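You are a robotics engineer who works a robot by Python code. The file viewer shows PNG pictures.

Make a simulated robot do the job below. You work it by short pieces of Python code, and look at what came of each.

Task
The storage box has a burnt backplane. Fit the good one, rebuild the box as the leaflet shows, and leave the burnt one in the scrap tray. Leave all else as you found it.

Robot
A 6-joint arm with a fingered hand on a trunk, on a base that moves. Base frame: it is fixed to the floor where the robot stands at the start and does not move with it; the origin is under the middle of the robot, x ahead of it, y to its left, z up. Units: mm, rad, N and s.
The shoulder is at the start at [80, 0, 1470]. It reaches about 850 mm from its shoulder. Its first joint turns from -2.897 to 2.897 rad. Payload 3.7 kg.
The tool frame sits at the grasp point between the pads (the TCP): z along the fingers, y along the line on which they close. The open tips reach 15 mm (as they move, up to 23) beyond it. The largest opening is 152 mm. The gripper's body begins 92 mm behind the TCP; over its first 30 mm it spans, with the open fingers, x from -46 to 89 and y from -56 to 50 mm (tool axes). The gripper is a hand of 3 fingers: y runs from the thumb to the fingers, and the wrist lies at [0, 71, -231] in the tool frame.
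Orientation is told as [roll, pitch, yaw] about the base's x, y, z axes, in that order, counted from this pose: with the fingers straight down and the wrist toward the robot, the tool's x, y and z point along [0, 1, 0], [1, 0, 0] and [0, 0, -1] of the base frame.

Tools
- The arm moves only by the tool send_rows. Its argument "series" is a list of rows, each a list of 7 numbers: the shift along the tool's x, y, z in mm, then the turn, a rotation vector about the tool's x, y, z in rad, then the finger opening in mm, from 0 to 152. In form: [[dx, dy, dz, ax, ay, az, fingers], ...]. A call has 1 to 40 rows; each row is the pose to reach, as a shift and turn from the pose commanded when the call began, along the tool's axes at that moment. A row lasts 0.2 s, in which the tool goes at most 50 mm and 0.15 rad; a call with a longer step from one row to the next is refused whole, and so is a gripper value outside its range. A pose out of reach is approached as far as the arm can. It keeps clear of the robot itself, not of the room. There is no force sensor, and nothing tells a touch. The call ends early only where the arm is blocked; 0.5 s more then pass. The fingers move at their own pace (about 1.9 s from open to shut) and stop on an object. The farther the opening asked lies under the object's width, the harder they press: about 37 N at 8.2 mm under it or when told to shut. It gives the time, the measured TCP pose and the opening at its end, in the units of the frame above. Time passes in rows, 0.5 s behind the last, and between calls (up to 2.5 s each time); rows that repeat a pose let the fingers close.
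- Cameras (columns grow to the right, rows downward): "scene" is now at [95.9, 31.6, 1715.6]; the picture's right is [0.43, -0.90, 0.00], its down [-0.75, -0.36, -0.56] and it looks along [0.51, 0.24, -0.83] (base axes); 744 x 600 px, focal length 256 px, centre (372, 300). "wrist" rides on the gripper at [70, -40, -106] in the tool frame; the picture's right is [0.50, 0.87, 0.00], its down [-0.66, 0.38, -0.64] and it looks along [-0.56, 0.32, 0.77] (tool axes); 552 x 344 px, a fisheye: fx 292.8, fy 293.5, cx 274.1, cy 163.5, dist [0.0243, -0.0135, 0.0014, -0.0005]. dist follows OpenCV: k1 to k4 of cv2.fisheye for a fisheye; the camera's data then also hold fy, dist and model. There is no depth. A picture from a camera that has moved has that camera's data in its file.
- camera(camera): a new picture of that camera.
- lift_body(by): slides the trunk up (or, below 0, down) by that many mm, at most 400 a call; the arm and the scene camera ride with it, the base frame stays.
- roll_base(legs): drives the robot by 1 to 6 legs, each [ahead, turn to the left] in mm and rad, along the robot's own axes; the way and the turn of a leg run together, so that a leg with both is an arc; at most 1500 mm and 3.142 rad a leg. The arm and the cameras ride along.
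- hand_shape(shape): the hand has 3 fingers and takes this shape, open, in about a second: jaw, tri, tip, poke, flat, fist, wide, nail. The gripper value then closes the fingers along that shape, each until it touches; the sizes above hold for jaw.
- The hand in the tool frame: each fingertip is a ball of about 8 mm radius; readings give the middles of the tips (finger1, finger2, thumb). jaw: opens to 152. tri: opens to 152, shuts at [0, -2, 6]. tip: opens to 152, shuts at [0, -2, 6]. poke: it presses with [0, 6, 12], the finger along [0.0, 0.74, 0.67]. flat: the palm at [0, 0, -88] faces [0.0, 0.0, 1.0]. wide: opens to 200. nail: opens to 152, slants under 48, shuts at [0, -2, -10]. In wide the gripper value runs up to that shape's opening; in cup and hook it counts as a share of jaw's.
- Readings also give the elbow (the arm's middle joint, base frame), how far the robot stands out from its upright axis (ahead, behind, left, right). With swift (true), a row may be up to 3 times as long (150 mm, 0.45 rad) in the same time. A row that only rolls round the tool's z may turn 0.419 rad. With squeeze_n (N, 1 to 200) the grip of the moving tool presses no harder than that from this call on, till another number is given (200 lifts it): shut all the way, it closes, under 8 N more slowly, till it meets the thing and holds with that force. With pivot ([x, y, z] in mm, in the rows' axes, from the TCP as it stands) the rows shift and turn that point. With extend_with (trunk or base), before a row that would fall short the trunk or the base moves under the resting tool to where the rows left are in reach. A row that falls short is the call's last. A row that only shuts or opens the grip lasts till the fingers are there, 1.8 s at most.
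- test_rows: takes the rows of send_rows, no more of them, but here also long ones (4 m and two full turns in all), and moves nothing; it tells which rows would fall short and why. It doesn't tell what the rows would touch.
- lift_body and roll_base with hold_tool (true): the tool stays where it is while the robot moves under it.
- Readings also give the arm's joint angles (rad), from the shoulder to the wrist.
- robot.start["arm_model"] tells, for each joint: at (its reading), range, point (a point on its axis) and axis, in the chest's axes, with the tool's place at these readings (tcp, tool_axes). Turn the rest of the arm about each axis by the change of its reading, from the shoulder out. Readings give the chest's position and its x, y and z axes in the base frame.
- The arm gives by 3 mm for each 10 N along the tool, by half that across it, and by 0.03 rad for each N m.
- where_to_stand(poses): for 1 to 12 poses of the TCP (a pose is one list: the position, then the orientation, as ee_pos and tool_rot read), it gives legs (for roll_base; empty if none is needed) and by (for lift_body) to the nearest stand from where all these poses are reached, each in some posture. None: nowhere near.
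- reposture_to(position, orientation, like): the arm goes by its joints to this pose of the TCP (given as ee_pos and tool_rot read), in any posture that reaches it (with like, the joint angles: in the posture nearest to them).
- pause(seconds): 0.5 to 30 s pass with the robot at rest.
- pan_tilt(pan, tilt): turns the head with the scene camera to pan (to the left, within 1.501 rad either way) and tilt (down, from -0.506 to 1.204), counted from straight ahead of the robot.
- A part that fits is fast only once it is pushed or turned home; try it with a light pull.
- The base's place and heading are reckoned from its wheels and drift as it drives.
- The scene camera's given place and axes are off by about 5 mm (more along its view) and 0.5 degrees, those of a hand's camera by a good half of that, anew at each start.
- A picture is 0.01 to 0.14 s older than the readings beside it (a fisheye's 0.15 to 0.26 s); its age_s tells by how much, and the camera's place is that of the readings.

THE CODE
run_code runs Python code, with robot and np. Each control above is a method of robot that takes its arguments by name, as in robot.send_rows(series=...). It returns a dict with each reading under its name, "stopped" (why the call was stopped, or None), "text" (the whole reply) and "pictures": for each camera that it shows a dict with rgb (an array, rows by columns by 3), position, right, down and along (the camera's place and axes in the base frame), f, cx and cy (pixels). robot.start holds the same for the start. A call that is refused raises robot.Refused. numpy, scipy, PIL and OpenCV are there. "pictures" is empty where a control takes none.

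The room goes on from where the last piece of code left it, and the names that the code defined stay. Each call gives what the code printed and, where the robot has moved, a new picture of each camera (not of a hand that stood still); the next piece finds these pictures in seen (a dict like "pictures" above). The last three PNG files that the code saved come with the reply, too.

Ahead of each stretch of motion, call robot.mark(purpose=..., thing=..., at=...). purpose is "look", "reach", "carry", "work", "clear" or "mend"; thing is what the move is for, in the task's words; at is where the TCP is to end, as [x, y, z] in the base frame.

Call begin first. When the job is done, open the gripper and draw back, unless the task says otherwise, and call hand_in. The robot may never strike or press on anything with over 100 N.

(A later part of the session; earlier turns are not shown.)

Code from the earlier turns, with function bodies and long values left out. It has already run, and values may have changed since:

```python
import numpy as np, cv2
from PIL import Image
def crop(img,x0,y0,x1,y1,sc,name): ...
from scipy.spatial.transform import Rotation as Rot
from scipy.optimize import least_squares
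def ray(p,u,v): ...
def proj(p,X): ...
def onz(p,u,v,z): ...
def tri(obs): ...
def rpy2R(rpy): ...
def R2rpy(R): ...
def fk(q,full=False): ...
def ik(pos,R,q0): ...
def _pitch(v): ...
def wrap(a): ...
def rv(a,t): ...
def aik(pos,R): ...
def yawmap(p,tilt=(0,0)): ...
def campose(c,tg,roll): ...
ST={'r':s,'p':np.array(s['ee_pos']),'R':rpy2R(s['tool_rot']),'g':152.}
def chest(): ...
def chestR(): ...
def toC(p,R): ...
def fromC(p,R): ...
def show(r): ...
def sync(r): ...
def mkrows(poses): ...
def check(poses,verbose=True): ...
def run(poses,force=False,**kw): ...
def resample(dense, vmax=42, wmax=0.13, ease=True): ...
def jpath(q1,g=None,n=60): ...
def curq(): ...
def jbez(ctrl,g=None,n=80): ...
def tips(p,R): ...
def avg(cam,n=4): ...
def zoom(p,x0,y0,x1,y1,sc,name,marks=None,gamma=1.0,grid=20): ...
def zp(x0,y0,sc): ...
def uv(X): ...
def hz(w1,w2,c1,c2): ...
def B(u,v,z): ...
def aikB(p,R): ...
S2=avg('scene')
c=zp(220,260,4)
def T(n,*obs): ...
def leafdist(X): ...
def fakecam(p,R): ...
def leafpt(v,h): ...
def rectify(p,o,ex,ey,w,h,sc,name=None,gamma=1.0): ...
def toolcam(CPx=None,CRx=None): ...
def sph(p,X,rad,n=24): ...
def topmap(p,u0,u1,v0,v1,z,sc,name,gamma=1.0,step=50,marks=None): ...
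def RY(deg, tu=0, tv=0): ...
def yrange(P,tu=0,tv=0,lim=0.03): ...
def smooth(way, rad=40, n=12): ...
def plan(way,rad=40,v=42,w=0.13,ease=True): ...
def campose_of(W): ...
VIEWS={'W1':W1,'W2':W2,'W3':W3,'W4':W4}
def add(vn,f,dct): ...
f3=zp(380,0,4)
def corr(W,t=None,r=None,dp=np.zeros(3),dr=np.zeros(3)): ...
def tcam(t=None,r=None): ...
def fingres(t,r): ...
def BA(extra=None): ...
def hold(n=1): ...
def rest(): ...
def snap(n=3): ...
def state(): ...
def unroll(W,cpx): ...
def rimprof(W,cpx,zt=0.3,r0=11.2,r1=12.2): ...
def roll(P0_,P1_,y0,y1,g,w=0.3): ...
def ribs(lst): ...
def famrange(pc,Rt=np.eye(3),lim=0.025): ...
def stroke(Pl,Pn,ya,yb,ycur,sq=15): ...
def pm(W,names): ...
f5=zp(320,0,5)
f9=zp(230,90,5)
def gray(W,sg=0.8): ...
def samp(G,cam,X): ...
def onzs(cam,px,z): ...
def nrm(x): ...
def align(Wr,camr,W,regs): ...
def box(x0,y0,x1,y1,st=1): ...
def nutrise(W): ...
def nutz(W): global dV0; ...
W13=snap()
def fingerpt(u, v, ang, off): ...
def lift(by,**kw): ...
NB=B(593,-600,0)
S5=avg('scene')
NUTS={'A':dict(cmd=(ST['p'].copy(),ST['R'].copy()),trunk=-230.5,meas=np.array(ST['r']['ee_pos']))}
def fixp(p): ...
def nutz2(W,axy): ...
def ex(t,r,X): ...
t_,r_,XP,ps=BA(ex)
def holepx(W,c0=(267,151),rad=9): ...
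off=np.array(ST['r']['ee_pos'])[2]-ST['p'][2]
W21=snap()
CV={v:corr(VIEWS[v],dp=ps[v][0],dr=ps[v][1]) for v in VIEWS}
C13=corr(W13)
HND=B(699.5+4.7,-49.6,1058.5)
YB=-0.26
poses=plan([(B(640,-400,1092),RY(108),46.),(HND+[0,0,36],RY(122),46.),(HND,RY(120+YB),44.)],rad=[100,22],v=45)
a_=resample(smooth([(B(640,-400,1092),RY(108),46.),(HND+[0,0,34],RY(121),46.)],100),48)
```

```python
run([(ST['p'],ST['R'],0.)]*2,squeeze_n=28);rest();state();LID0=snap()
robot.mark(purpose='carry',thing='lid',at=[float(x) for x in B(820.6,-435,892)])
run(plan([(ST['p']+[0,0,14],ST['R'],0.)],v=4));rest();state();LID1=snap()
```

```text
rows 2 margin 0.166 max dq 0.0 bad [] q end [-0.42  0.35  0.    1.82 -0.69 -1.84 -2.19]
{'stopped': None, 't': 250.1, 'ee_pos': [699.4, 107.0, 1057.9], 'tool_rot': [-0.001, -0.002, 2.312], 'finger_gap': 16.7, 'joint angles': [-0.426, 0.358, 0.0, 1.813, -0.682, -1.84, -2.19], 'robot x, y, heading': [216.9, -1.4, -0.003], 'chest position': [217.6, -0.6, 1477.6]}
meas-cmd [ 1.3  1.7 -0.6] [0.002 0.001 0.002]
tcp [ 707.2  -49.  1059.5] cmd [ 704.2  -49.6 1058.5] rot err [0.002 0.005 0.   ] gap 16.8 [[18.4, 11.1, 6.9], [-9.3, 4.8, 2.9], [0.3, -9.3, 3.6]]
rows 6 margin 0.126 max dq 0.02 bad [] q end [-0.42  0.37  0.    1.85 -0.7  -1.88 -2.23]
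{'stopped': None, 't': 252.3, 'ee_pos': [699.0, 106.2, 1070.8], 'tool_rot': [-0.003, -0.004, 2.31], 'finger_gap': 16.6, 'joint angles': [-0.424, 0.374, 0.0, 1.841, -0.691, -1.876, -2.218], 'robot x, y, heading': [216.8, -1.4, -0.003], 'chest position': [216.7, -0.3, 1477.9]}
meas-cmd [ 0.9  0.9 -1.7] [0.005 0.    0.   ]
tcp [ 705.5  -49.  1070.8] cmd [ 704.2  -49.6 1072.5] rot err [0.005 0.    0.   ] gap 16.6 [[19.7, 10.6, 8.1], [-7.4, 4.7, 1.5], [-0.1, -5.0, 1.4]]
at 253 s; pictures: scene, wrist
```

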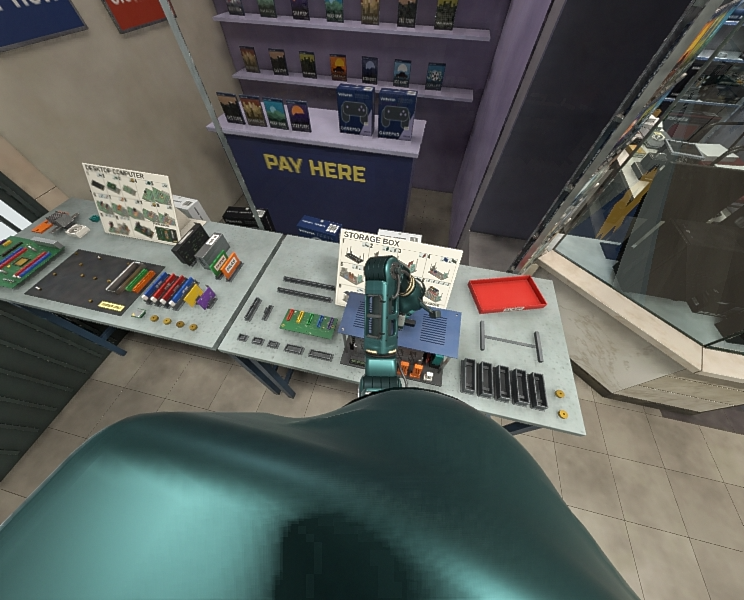

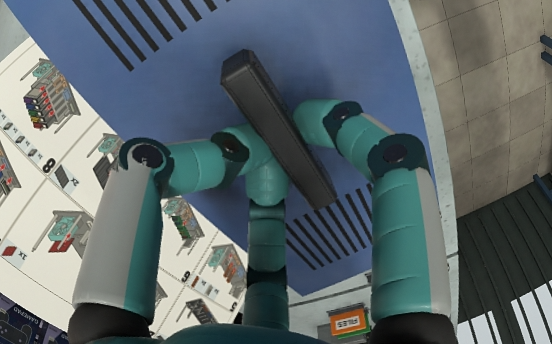

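```python
def two(Wa,Wb,x0,y0,x1,y1,sc,name,gamma=0.8,marks=(None,None)):
    ims=[]
    for W,m in zip((Wa,Wb),marks):
        zoom(W,x0,y0,x1,y1,sc,name,gamma=gamma,marks=m);ims.append(np.array(Image.open(name)))
    Image.fromarray(np.hstack(ims)).save(name)
# lid model in the box frame (x along U, y along V, origin at the middle of the top face)
THB=0.2155;UB=np.array([np.cos(THB),np.sin(THB),0]);VB=np.array([-np.sin(THB),np.cos(THB),0]);RB=np.stack([UB,VB,[0,0,1.]],1)
OB=(XP['nutBR']+XP['nutFL'])/2;OB[2]=1041.7
for n in ('nutBR','nutFL','vRR0','vRR11','vRL0','vRL11','vLR0','vLR11','vLL0','vLL11'): print(n,(RB.T@(XP[n]-OB)).round(1))
LM={}
for i in range(12):
    x=41.25-7.5*i
    LM[f'vRR{i}']=[x,-134.6,0];LM[f'vRL{i}']=[x,-65.2,0];LM[f'vLR{i}']=[x,65.2,0];LM[f'vLL{i}']=[x,134.6,0]
LMs=np.array(list(LM.values()))
zoom(LID0,40,0,460,320,3.5,'a.png',gamma=.8,marks=proj(corr(LID0),OB+LMs@RB.T))
zoom(LID1,40,0,460,320,3.5,'b.png',gamma=.8,marks=proj(corr(LID1),OB+LMs@RB.T+[0,0,12]))
zoom(avg('scene'),330,270,480,390,8,'c.png',gamma=.8)
```

```text
nutBR [  59.7 -161.7   14.6]
nutFL [-59.7 161.7  14.6]
vRR0 [  41.3 -134.5   -0. ]
vRR11 [ -41.3 -134.8   -0. ]
vRL0 [ 41.2 -65.4  -0. ]
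vRL11 [-40.9 -65.3  -0. ]
vLR0 [41.3 65.6 -0. ]
vLR11 [-41.7  65.3  -0. ]
vLL0 [ 40.3 134.8  -0. ]
vLL11 [-41.4 134.8  -0. ]
at 253 s; pictures: a.png, b.png, c.png
```

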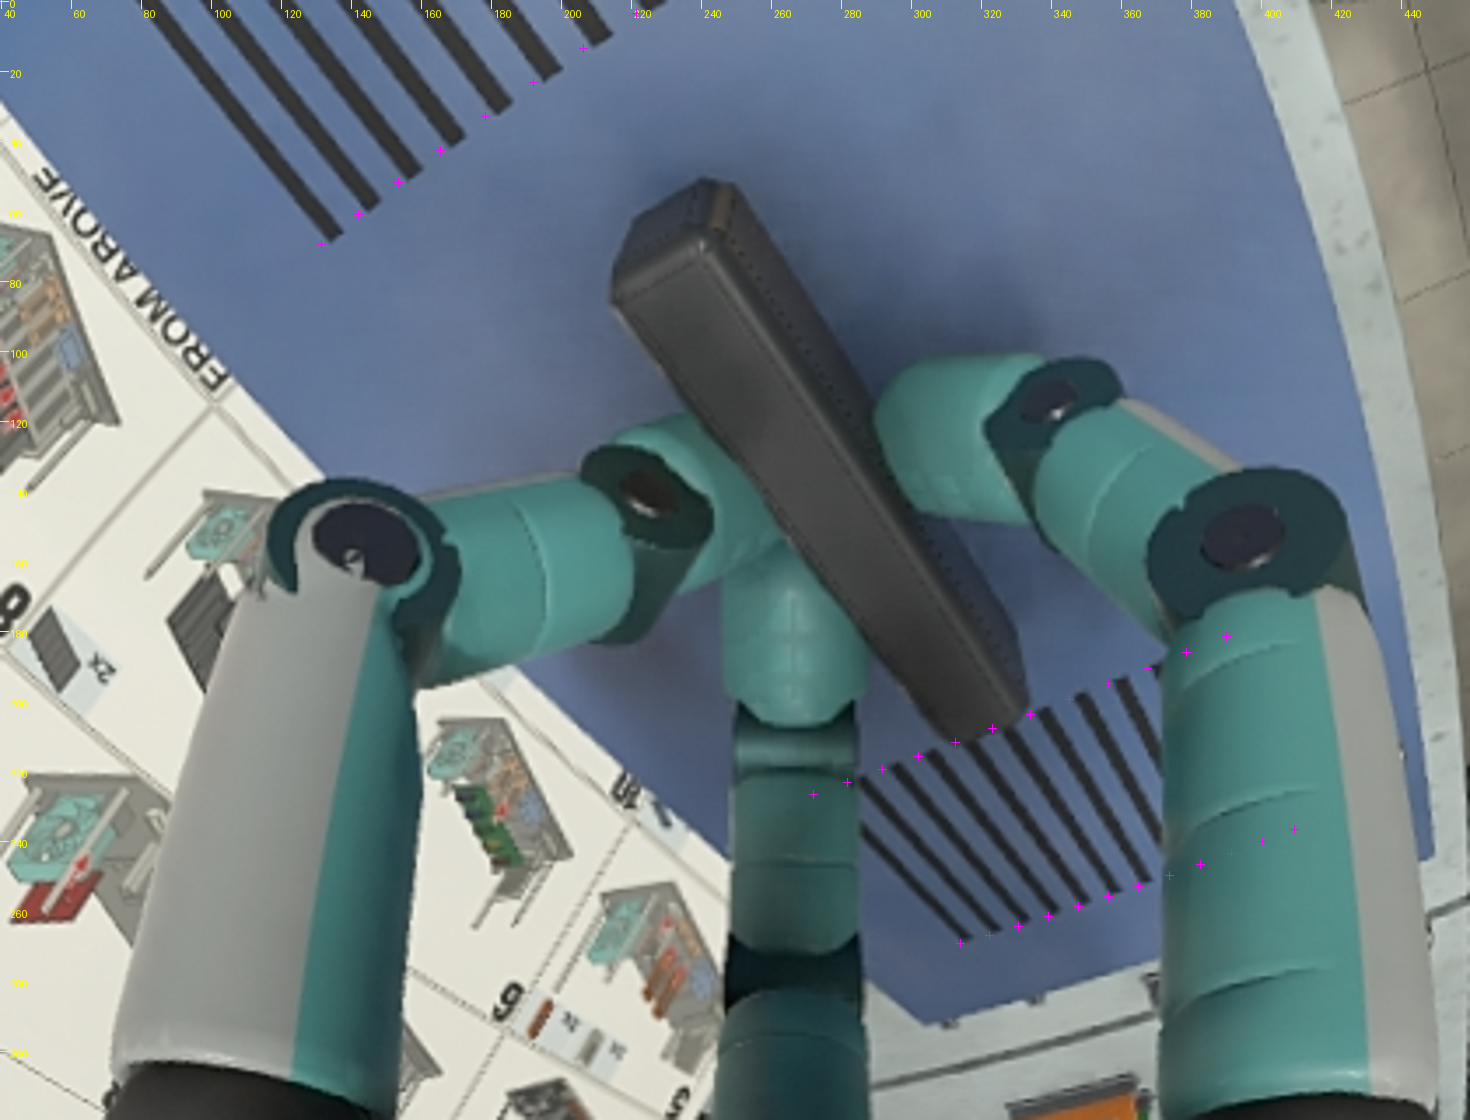

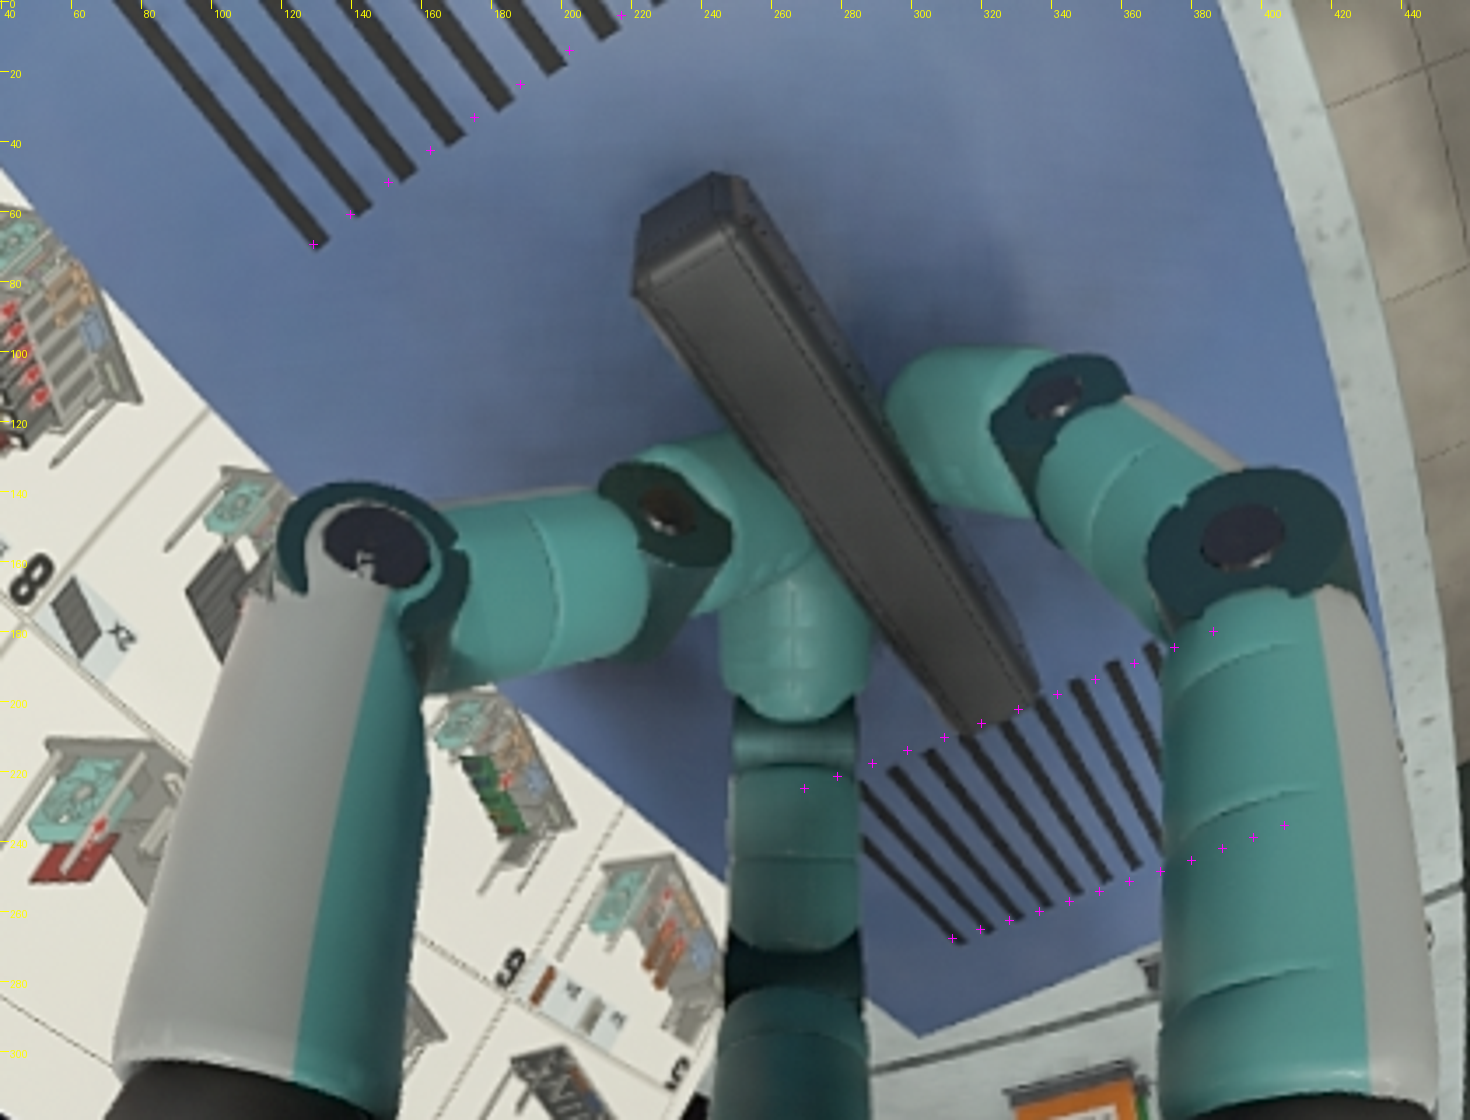

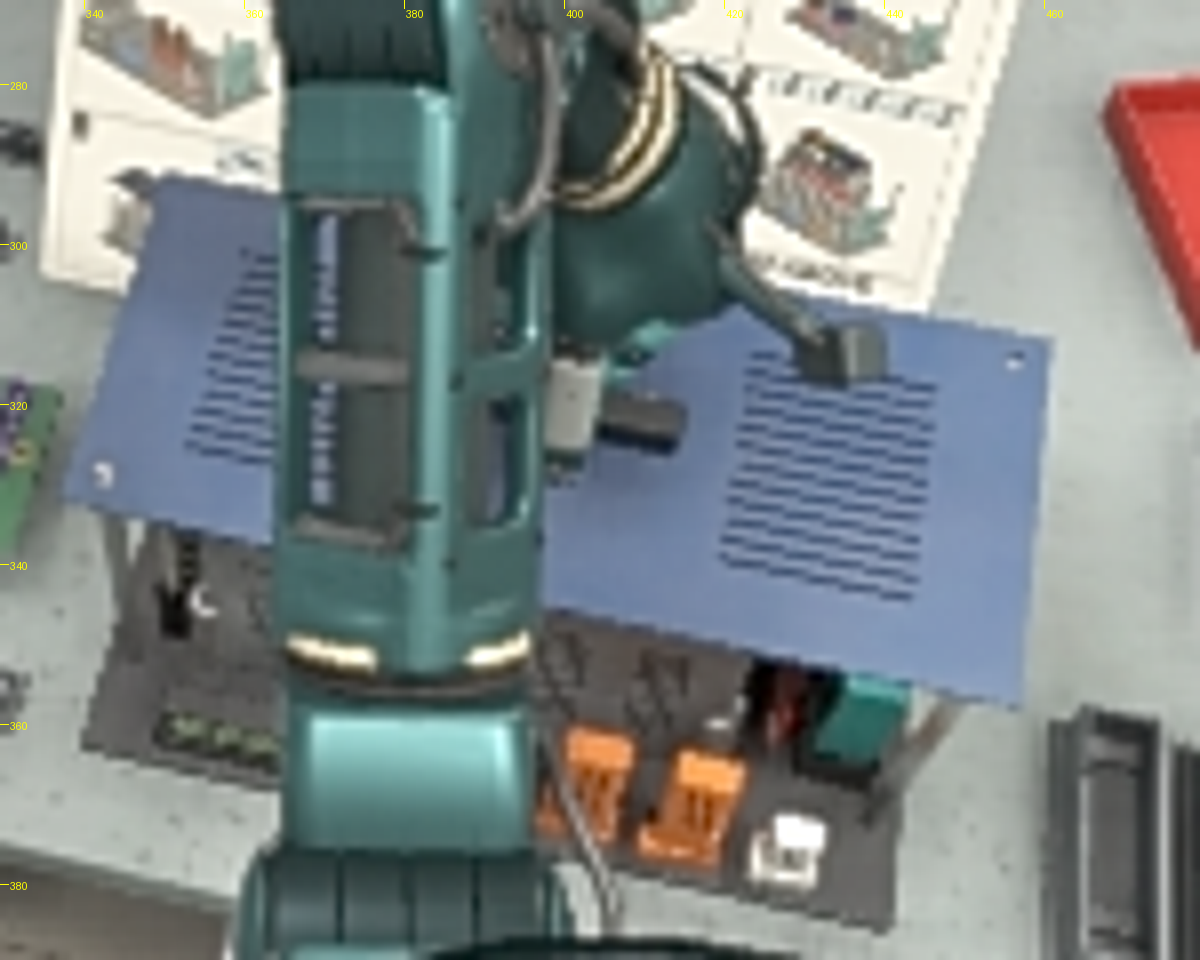

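```python
def fitpose(cam,M,px,x0=None,O=None,Rr=None):
    O=OB if O is None else O;Rr=RB if Rr is None else Rr;M=np.array(M,float)
    f=lambda x:(proj(cam,O+(x[:3]+M@Rot.from_rotvec(x[3:]/100).as_matrix().T)@Rr.T)-px).ravel()
    so=least_squares(f,np.zeros(6) if x0 is None else x0);print('shift',so.x[:3].round(1),'rot deg',np.degrees(so.x[3:]/100).round(2),'rms',np.sqrt(np.mean(so.fun**2)).round(2));return so.x
gl=zp(40,0,3.5)
dct={**{f'vRL{i}':x for i,x in enumerate([(322,246),(364,213),(409,178),(458,141),(507,106),(558,70),(611,35)])},'vLR2':(893,769),'vLR3':(929,751),'vLR7':(1076,680),'vLR8':(1112,662),'vLR9':(1149,644),
 **{f'vLL{i}':x for i,x in enumerate([(963,941),(991,931),(1019,919),(1048,907),(1077,894),(1106,880),(1136,866)])}}
x=fitpose(corr(LID1),[LM[k] for k in dct],np.array([gl(*v) for v in dct.values()]))
for nm,m in (('FL',[-60,162,0]),('FR',[-60,-162,0]),('BR',[60,-162,0]),('BL',[60,162,0])): print(nm,(x[:3]+Rot.from_rotvec(x[3:]/100).apply(m)-m).round(1))
dct0={**{f'vRL{i}':x for i,x in enumerate([(336,238),(375,207),(416,174),(459,141),(505,107),(553,74),(604,41)])},'vLR2':(895,765),'vLR3':(931,751),'vLR7':(1082,693),'vLR8':(1120,679),
 **{f'vLL{i}':x for i,x in enumerate([(967,938),(996,931),(1025,922),(1054,913),(1084,903),(1115,893),(1145,881)])}}
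x0_=fitpose(corr(LID0),[LM[k] for k in dct0],np.array([gl(*v) for v in dct0.values()]))
```

```text
shift [-4.8  1.1 13.1] rot deg [-2.01 -7.38 -1.02] rms 0.22
FL [-1.1  1.9 -0.2]
FR [-7.5  2.2 10.8]
BR [-8.5  0.3 26.3]
BL [-2.1  0.  15.3]
shift [-2.4  0.6 -0.4] rot deg [-0.27 -0.23 -0.27] rms 0.25
at 253 s; pictures: none, as the robot has not moved
```

```python
run(plan([(ST['p']+B(0.5,-0.5,24),ST['R'],0.)],v=5));rest();state();LID2=snap()
zoom(LID2,40,0,460,320,3.5,'b.png',gamma=.8)
zoom(avg('scene'),330,270,480,390,8,'c.png',gamma=.8)
```

```text
rows 7 margin 0.07 max dq 0.01 bad [] q end [-0.42  0.41  0.    1.89 -0.71 -1.94 -2.28]
{'stopped': None, 't': 254.6, 'ee_pos': [697.1, 106.2, 1096.1], 'tool_rot': [-0.003, -0.004, 2.312], 'finger_gap': 16.6, 'joint angles': [-0.424, 0.412, 0.0, 1.888, -0.71, -1.939, -2.278], 'robot x, y, heading': [216.9, -1.4, -0.003], 'chest position': [216.4, -0.7, 1477.9]}
meas-cmd [-1.5  1.3 -0.4] [0.005 0.    0.002]
tcp [ 703.6  -48.4 1096. ] cmd [ 704.7  -50.1 1096.5] rot err [0.005 0.    0.002] gap 16.6 [[19.7, 10.6, 8.1], [-7.4, 4.7, 1.5], [-0.1, -5.0, 1.4]]
at 255 s; pictures: scene, wrist, b.png, c.png
```

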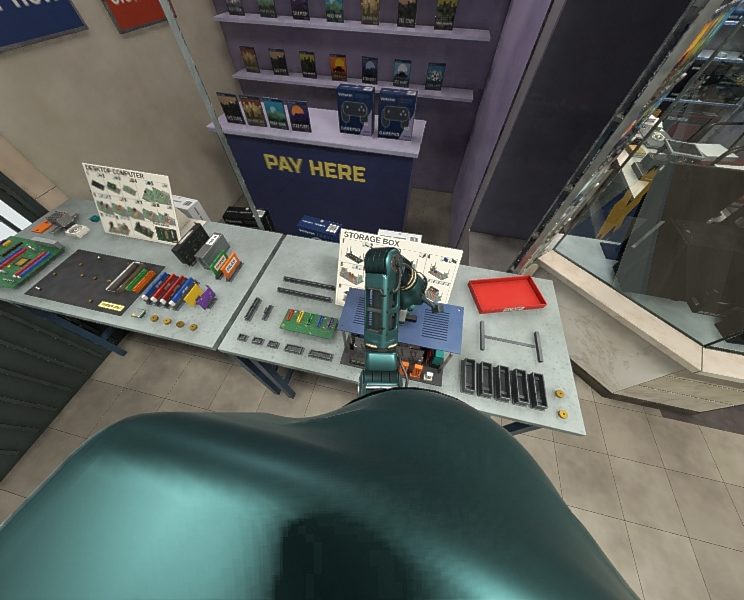

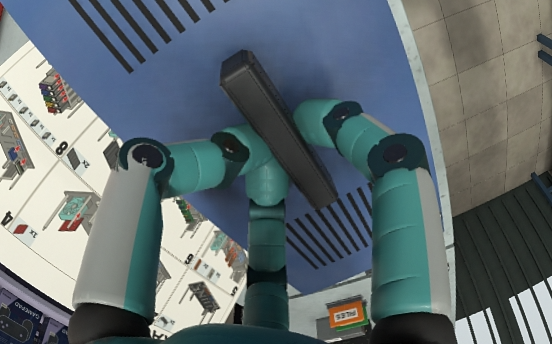

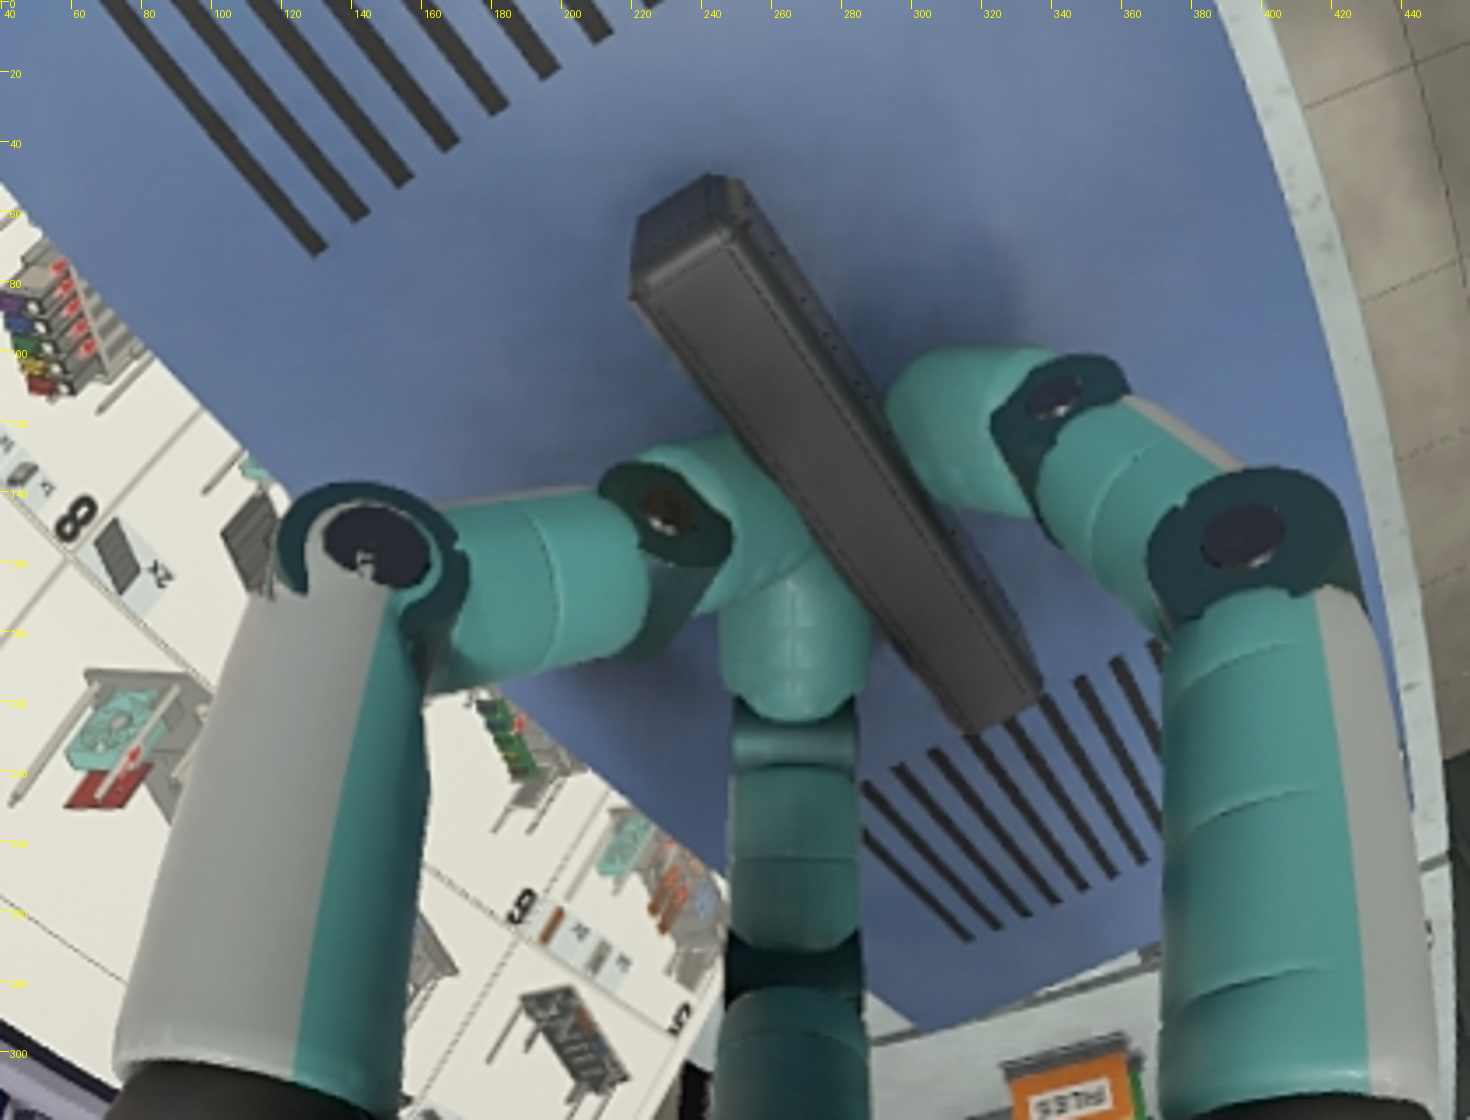

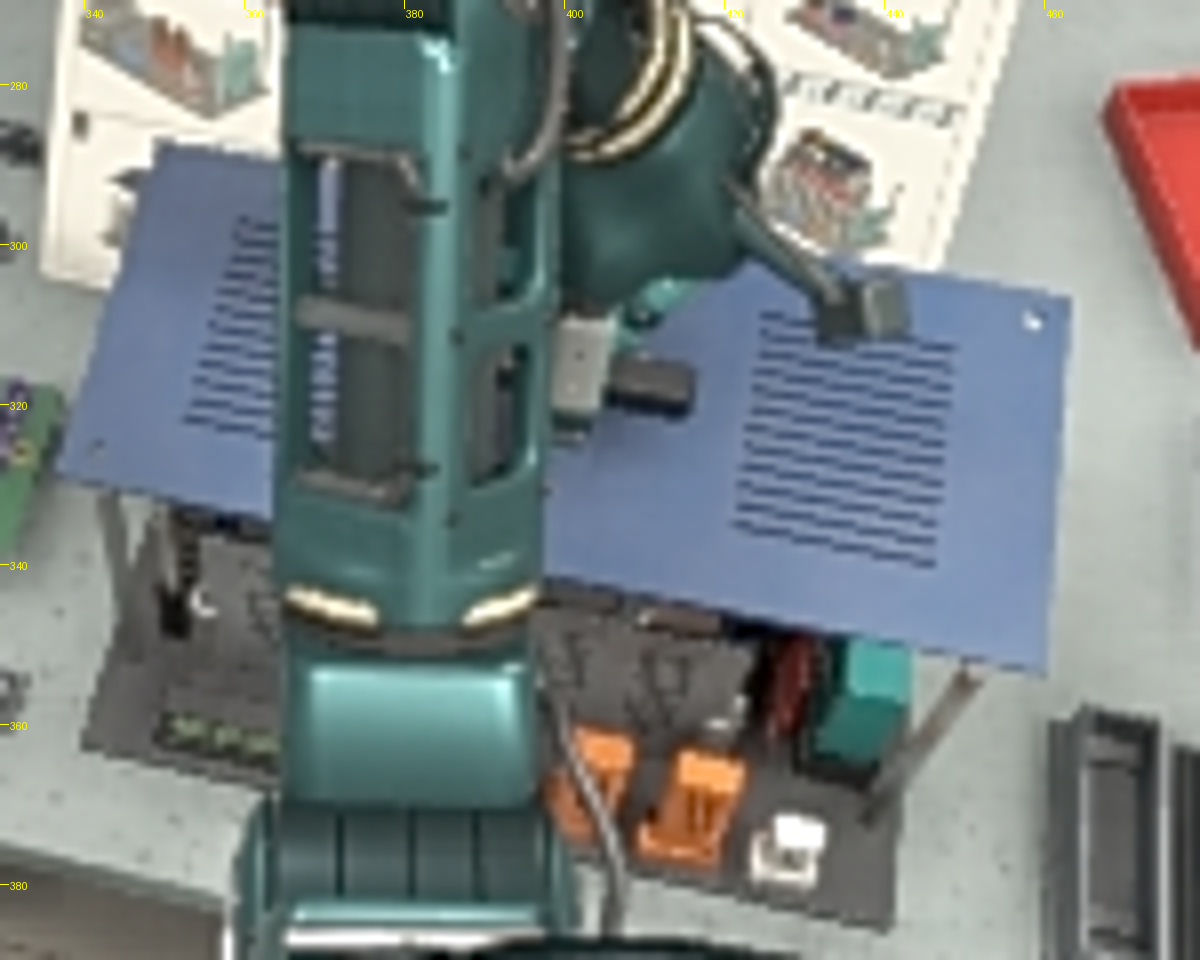

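```python
dct={**{f'vRL{i}':x for i,x in enumerate([(321,253),(362,218),(406,182),(453,146),(501,109),(552,73),(604,38)])},'vLR1':(865,783),'vLR2':(899,766),'vLR3':(934,749),'vLR7':(1080,676),'vLR8':(1116,657),
 **{f'vLL{i}':x for i,x in enumerate([(971,939),(999,927),(1028,915),(1057,902),(1086,890),(1114,876),(1144,861)])}}
x=fitpose(corr(LID2),[LM[k] for k in dct],np.array([gl(*v) for v in dct.values()]))
pc,Rc=campose_of(LID2);print('lid centre - tcp',uv(OB+RB@x[:3]-pc))
LT=B(821,-434,1102)
poses=plan([(B(760,-240,1106),RY(120.5),0.),(LT,RY(120.5),0.)],rad=100,v=36)
run(poses)
lift(-180);rest();state();LID3=snap()
zoom(avg('scene'),430,220,640,400,6,'c.png',gamma=.8)
```

```text
shift [-5.7 -0.8 36.4] rot deg [-2.06 -7.5  -0.02] rms 0.2
lid centre - tcp [ -9.4  -0.4 -17.1]
rows 14 margin 0.085 max dq 0.22 bad [] q end [ 0.33  1.1   0.    0.51 -0.36 -1.01 -2.56]
{'stopped': None, 't': 258.4, 'ee_pos': [895.6, -245.6, 1098.3], 'tool_rot': [0.0, -0.001, 2.318], 'finger_gap': 16.6, 'joint angles': [0.33, 1.096, 0.0, 0.518, -0.367, -1.009, -2.553], 'robot x, y, heading': [216.9, -1.4, -0.003], 'chest position': [217.6, -0.4, 1478.0]}
meas-cmd [-0.3 -1.2 -3.7] [ 0.001  0.001 -0.005]
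lift None -177.9 [-659.0, 181.0]
tcp [ 821.5 -433.6  920.1] cmd [ 821. -434.  922.] rot err [-0.002  0.001 -0.004] gap 16.6 [[19.7, 10.6, 8.1], [-6.7, 4.1, 1.3], [-0.1, -5.0, 1.4]]
at 262 s; pictures: scene, wrist, c.png
```

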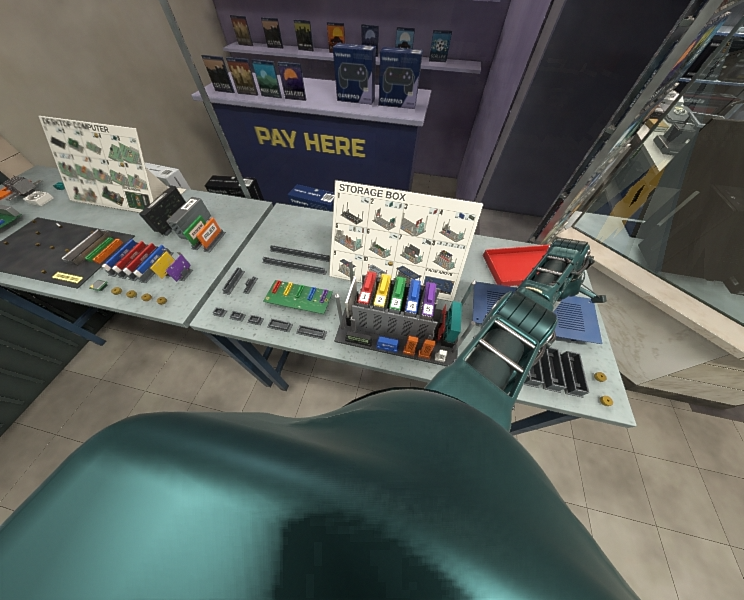

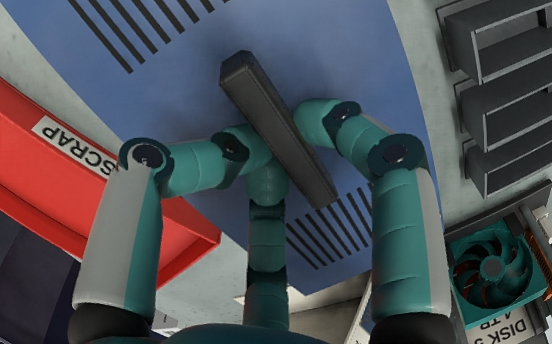

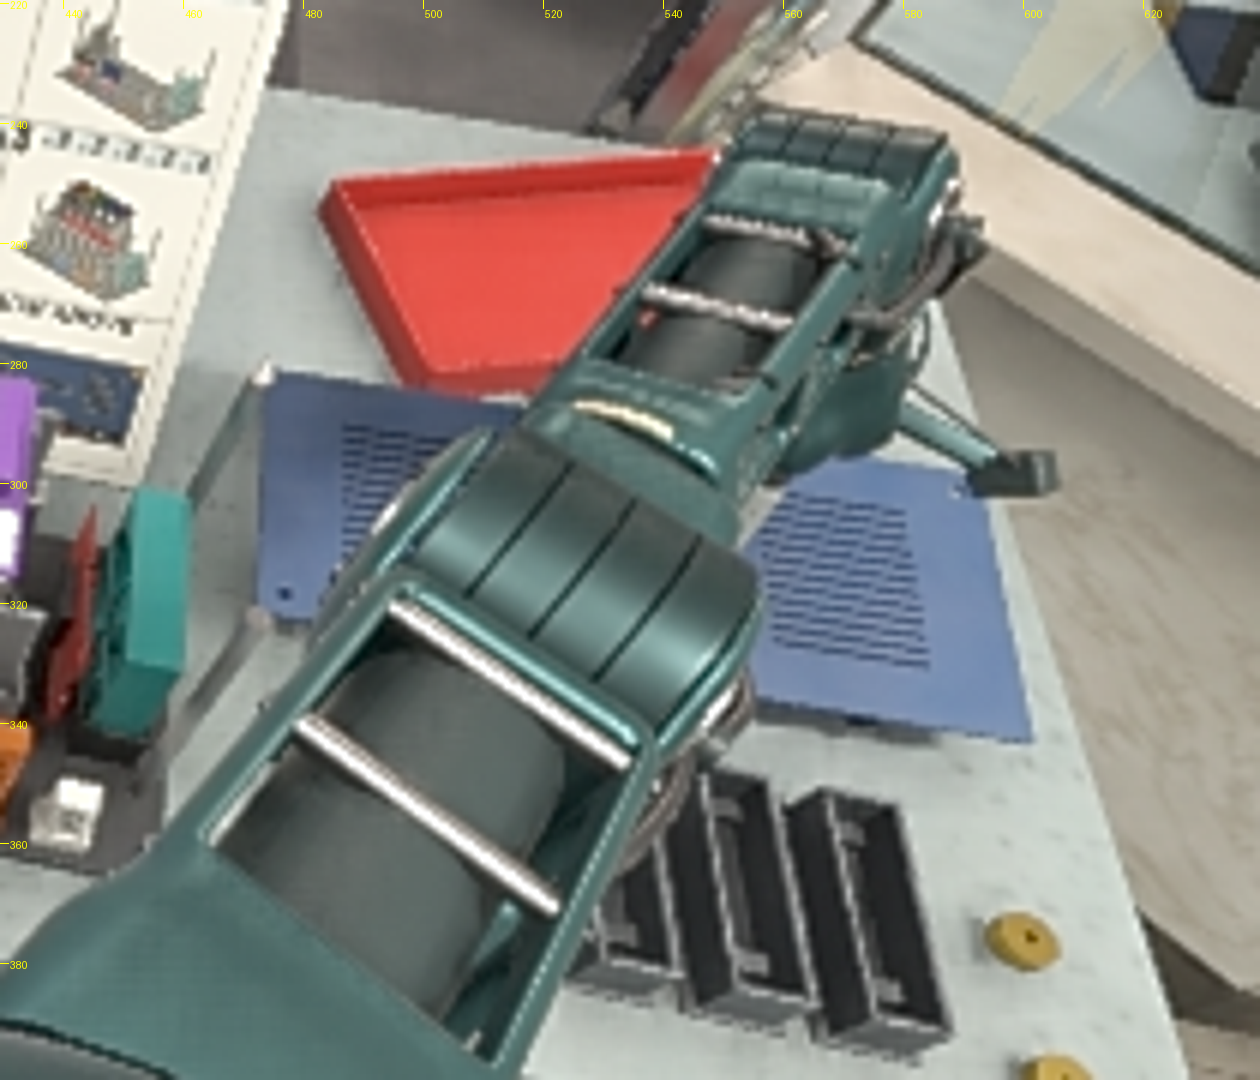

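```python
lift(-29);rest();state();LID4=snap();S6=avg('scene',8)
zoom(S6,325,245,475,365,9,'c.png',gamma=.8)
```

```text
lift None -28.8 [-630.0, 210.0]
tcp [ 822.5 -433.3  896. ] cmd [ 821. -434.  893.] rot err [-0.009  0.007 -0.002] gap 17.2 [[18.6, 10.6, 6.6], [-6.7, 4.1, 1.3], [0.1, -5.9, 0.6]]
at 263 s; pictures: scene, wrist, c.png
```

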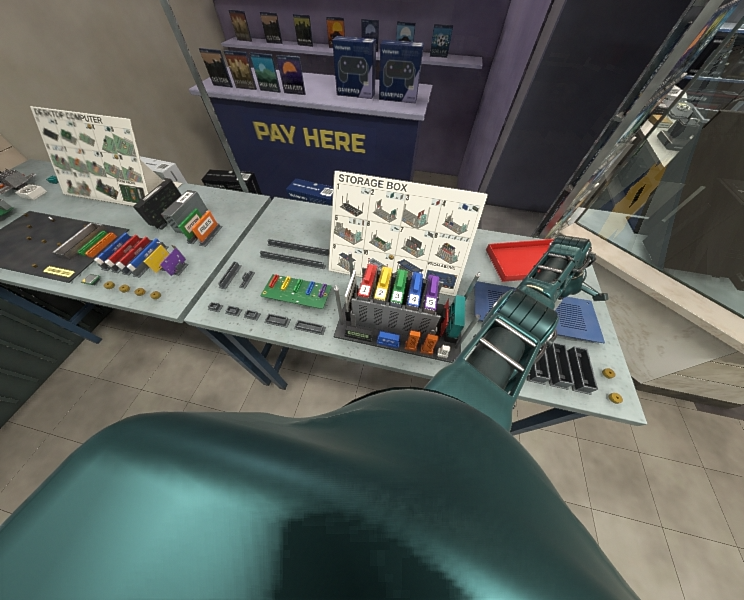

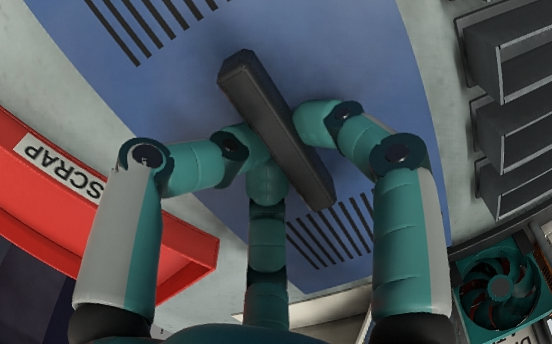

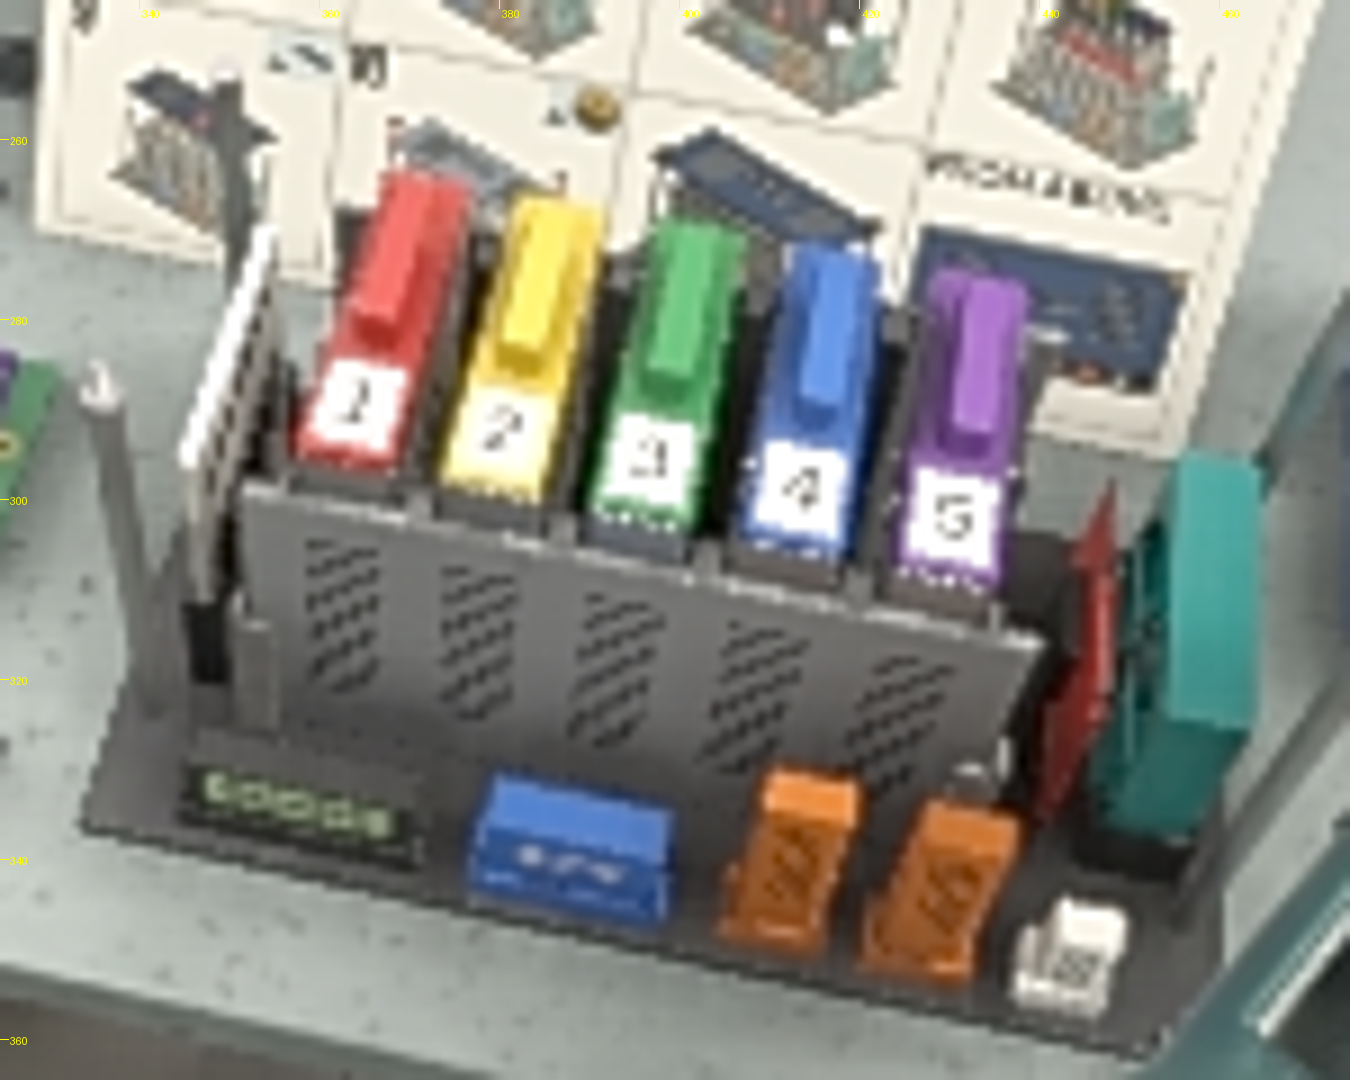

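```python
LIDREL=dict(cmd=(ST['p'].copy(),ST['R'].copy()),chest=ST['r']['chest position'][2])
robot.mark(purpose='clear',thing='lid',at=[float(x) for x in LT])
run([(ST['p']+[0,0,1],ST['R'],20.),(ST['p']+[0,0,2],ST['R'],50.),(ST['p']+[0,0,2],ST['R'],50.)],squeeze_n=10)
LID5=robot.camera(camera='wrist')['pictures']['wrist']
lift(209);rest();state();LID6=snap();S7=avg('scene',8)
Image.fromarray(LID5['rgb']).save('a.png')
zoom(S7,325,265,475,385,9,'c.png',gamma=.8)
```

```text
rows 3 margin 0.44 max dq 0.02 bad [] q end [ 0.33  1.1   0.    0.52 -0.36 -1.01 -2.56]
{'stopped': None, 't': 264.2, 'ee_pos': [895.9, -244.7, 894.7], 'tool_rot': [0.001, 0.003, 2.32], 'finger_gap': 47.3, 'joint angles': [0.33, 1.105, 0.0, 0.508, -0.37, -1.004, -2.552], 'robot x, y, heading': [216.8, -1.4, -0.003], 'chest position': [216.8, -1.3, 1271.2]}
meas-cmd [-0.  -0.3 -0.3] [-0.003 -0.001 -0.003]
lift None 208.2 [-839.0, 1.0]
tcp [ 820.9 -434.7 1101.3] cmd [ 821. -434. 1104.] rot err [-0.003 -0.001 -0.003] gap 51.3 [[28.8, 17.4, 6.1], [-29.0, 16.4, 6.2], [0.1, -34.0, 6.3]]
at 268 s; pictures: scene, wrist, a.png, c.png
```

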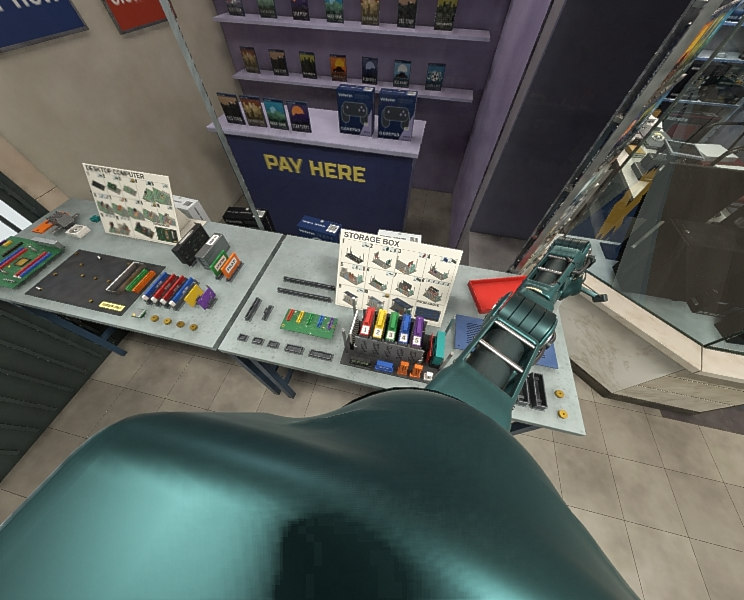

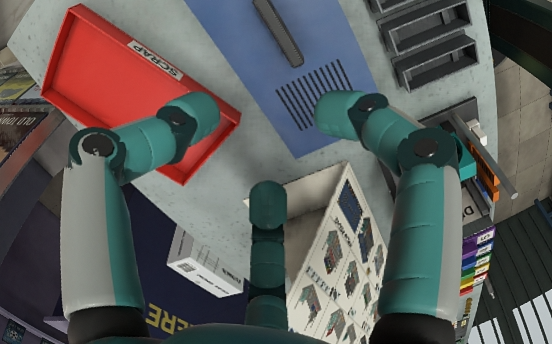

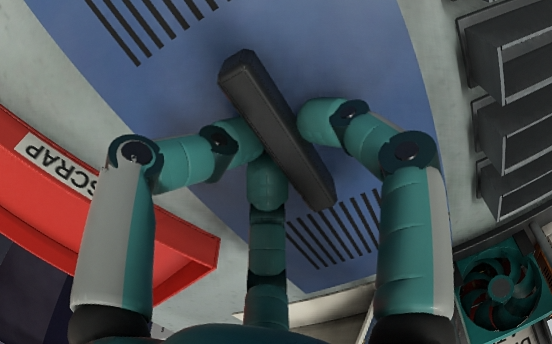

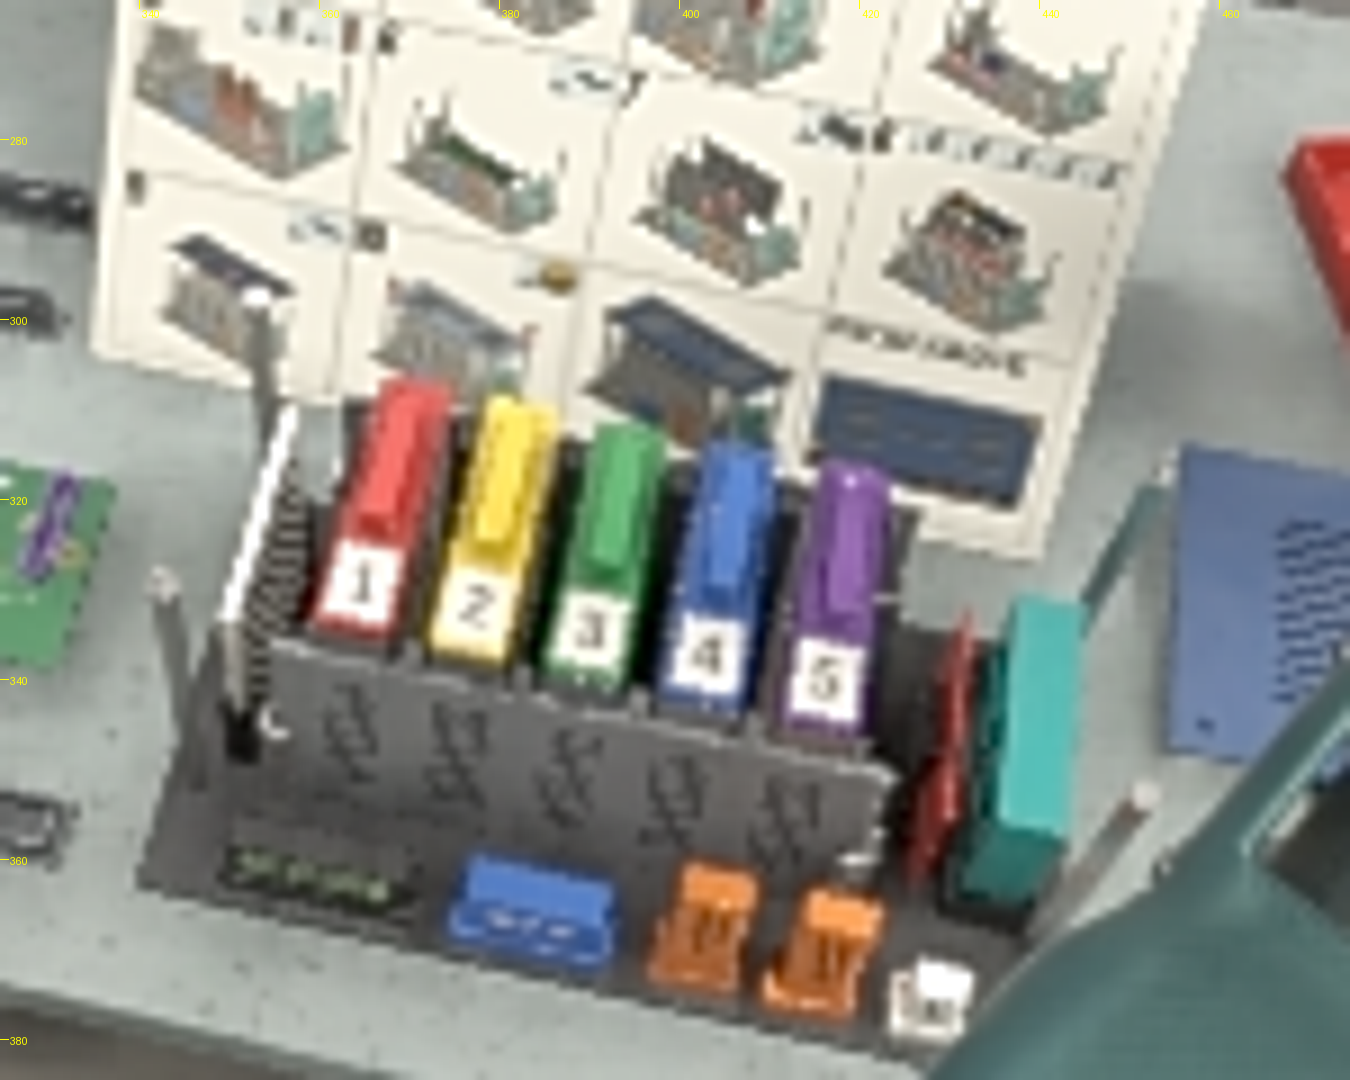

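```python
s6=zp(325,245,9);s7=zp(325,265,9);s5=zp(200,220,3.8)
def bx(x,y,z): return np.r_[(OB+RB@np.array([x,y,0.]))[:2],z]
def tobx(X): return np.r_[(RB.T@(X-OB))[:2],X[2]].round(1)
SP=[(S6,bx(-60,162,1046),s6(100,375)),(S6,bx(60,162,1039),s6(228,72)),(S7,bx(-60,162,1046),s7(160,578)),(S7,bx(60,162,1039),s7(257,298)),(S7,bx(-60,-162,1039),s7(1143,796)),(S7,bx(60,-162,1046),s7(1168,468)),
 (S5,XP['nutFL'],s5(514,244)),(S5,bx(60,-162,1046),s5(1059,203)),(S5,B(757,-360,872.5),s5(1171,380)),(S5,B(878,-360,872.5),s5(1163,260)),(S5,B(757,-560,872.5),s5(1449,434)),(S5,B(877,-560,872.5),s5(1415,306)),
 (S5,B(1050,-305,891),s5(1097,92)),(S5,B(909,-351,891),s5(1160,219)),(S5,bx(71,175,1041.7),s5(555,109)),(S5,bx(-71,-175,1041.7),s5(1082,384)),(S5,bx(71,-175,1041.7),s5(1078,197)),
 (S2,XP['nutBR'],c(944,214)),(S2,bx(-71,-175,1041.7),c(951,385)),(S2,B(757,-360,872.5),c(1053,350)),(S2,B(877,-560,872.5),c(1270,283))]
SC={'x':np.zeros(6)}
def scorr(S,x=None):
    x=SC['x'] if x is None else x;Rc=np.stack([S['right'],S['down'],S['along']],1);w=dict(S);R2=Rc@Rot.from_rotvec(x[3:]/700).as_matrix()
    w.update(position=S['position']+Rc@x[:3],right=R2[:,0],down=R2[:,1],along=R2[:,2]);return w
so=least_squares(lambda x:np.r_[np.concatenate([proj(scorr(S,x),X)[0]-px for S,X,px in SP])/0.4,x[:3]/6,x[3:]/7],np.zeros(6),loss='soft_l1');SC['x']=so.x
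print(so.x,(so.fun[:-6]*0.4).reshape(-1,2).round(1).tolist())
C6,C7=scorr(S6),scorr(S7)
for n,p6,p7 in (('lab1',(355,405),(366,584)),('lab3',(650,460),(590,632)),('lab5',(952,518),(826,684)),('h1 front top',(378,312),(374,510)),('h5 front top',(972,432),(843,612)),('h5 rear top',(985,280),(853,468)),('h1 rear top',(418,172),(410,382)),('wall FR',(1043,640),(897,772)),('wall FL',(243,486),(272,640)),('wall BR',(1062,338),(918,512)),('filter',(190,465),(228,615))):
    X,e=tri([(C6,*s6(*p6)),(C7,*s7(*p7))]);print(n,uv(X),tobx(X),e)
```

```text
[-1.611  0.576 -3.927 -1.493 13.945 -0.735] [[-0.0, 0.5], [-0.3, -0.3], [0.2, -0.2], [-0.0, -0.1], [0.1, -0.5], [-0.2, -0.5], [0.3, 0.2], [-0.1, -0.2], [0.7, 0.9], [-0.2, 0.1], [0.2, 0.4], [0.1, -0.0], [-0.2, 0.1], [-0.4, -0.6], [0.1, -0.5], [-0.1, 0.0], [-0.4, 0.1], [0.2, 0.2], [-0.1, 0.2], [0.2, 1.1], [-0.1, -0.5]]
lab1 [ 663.7   50.  1023. ] [ -36.3   99.5 1023. ] [0.4, 0.3]
lab3 [ 662.2  -29.  1024.9] [ -37.5   20.5 1024.9] [0.0, 0.0]
lab5 [ 659.1 -108.4 1028.4] [ -40.2  -58.9 1028.4] [0.3, 0.2]
h1 front top [ 686.6   50.7 1034.7] [ -13.5  100.3 1034.7] [0.3, 0.2]
h5 front top [ 684.9 -110.5 1032. ] [ -14.4  -61.  1032. ] [0.2, 0.1]
h5 rear top [ 750.4 -110.4 1017.5] [  51.1  -60.6 1017.5] [0.4, 0.3]
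h1 rear top [ 744.2   51.6 1027.8] [  44.2  101.4 1027.8] [0.0, 0.0]
wall FR [ 646.6 -139.1  999. ] [-52.5 -89.7 999. ] [0.1, 0.0]
wall FL [649.1  79.5 995.7] [-51.  128.9 995.7] [0.0, 0.0]
wall BR [ 746.1 -136.3 1003.5] [  46.9  -86.4 1003.5] [0.2, 0.2]
filter [662.   99.4 981.3] [-38.3 148.9 981.3] [0.1, 0.1]
at 268 s; pictures: none, as the robot has not moved
```

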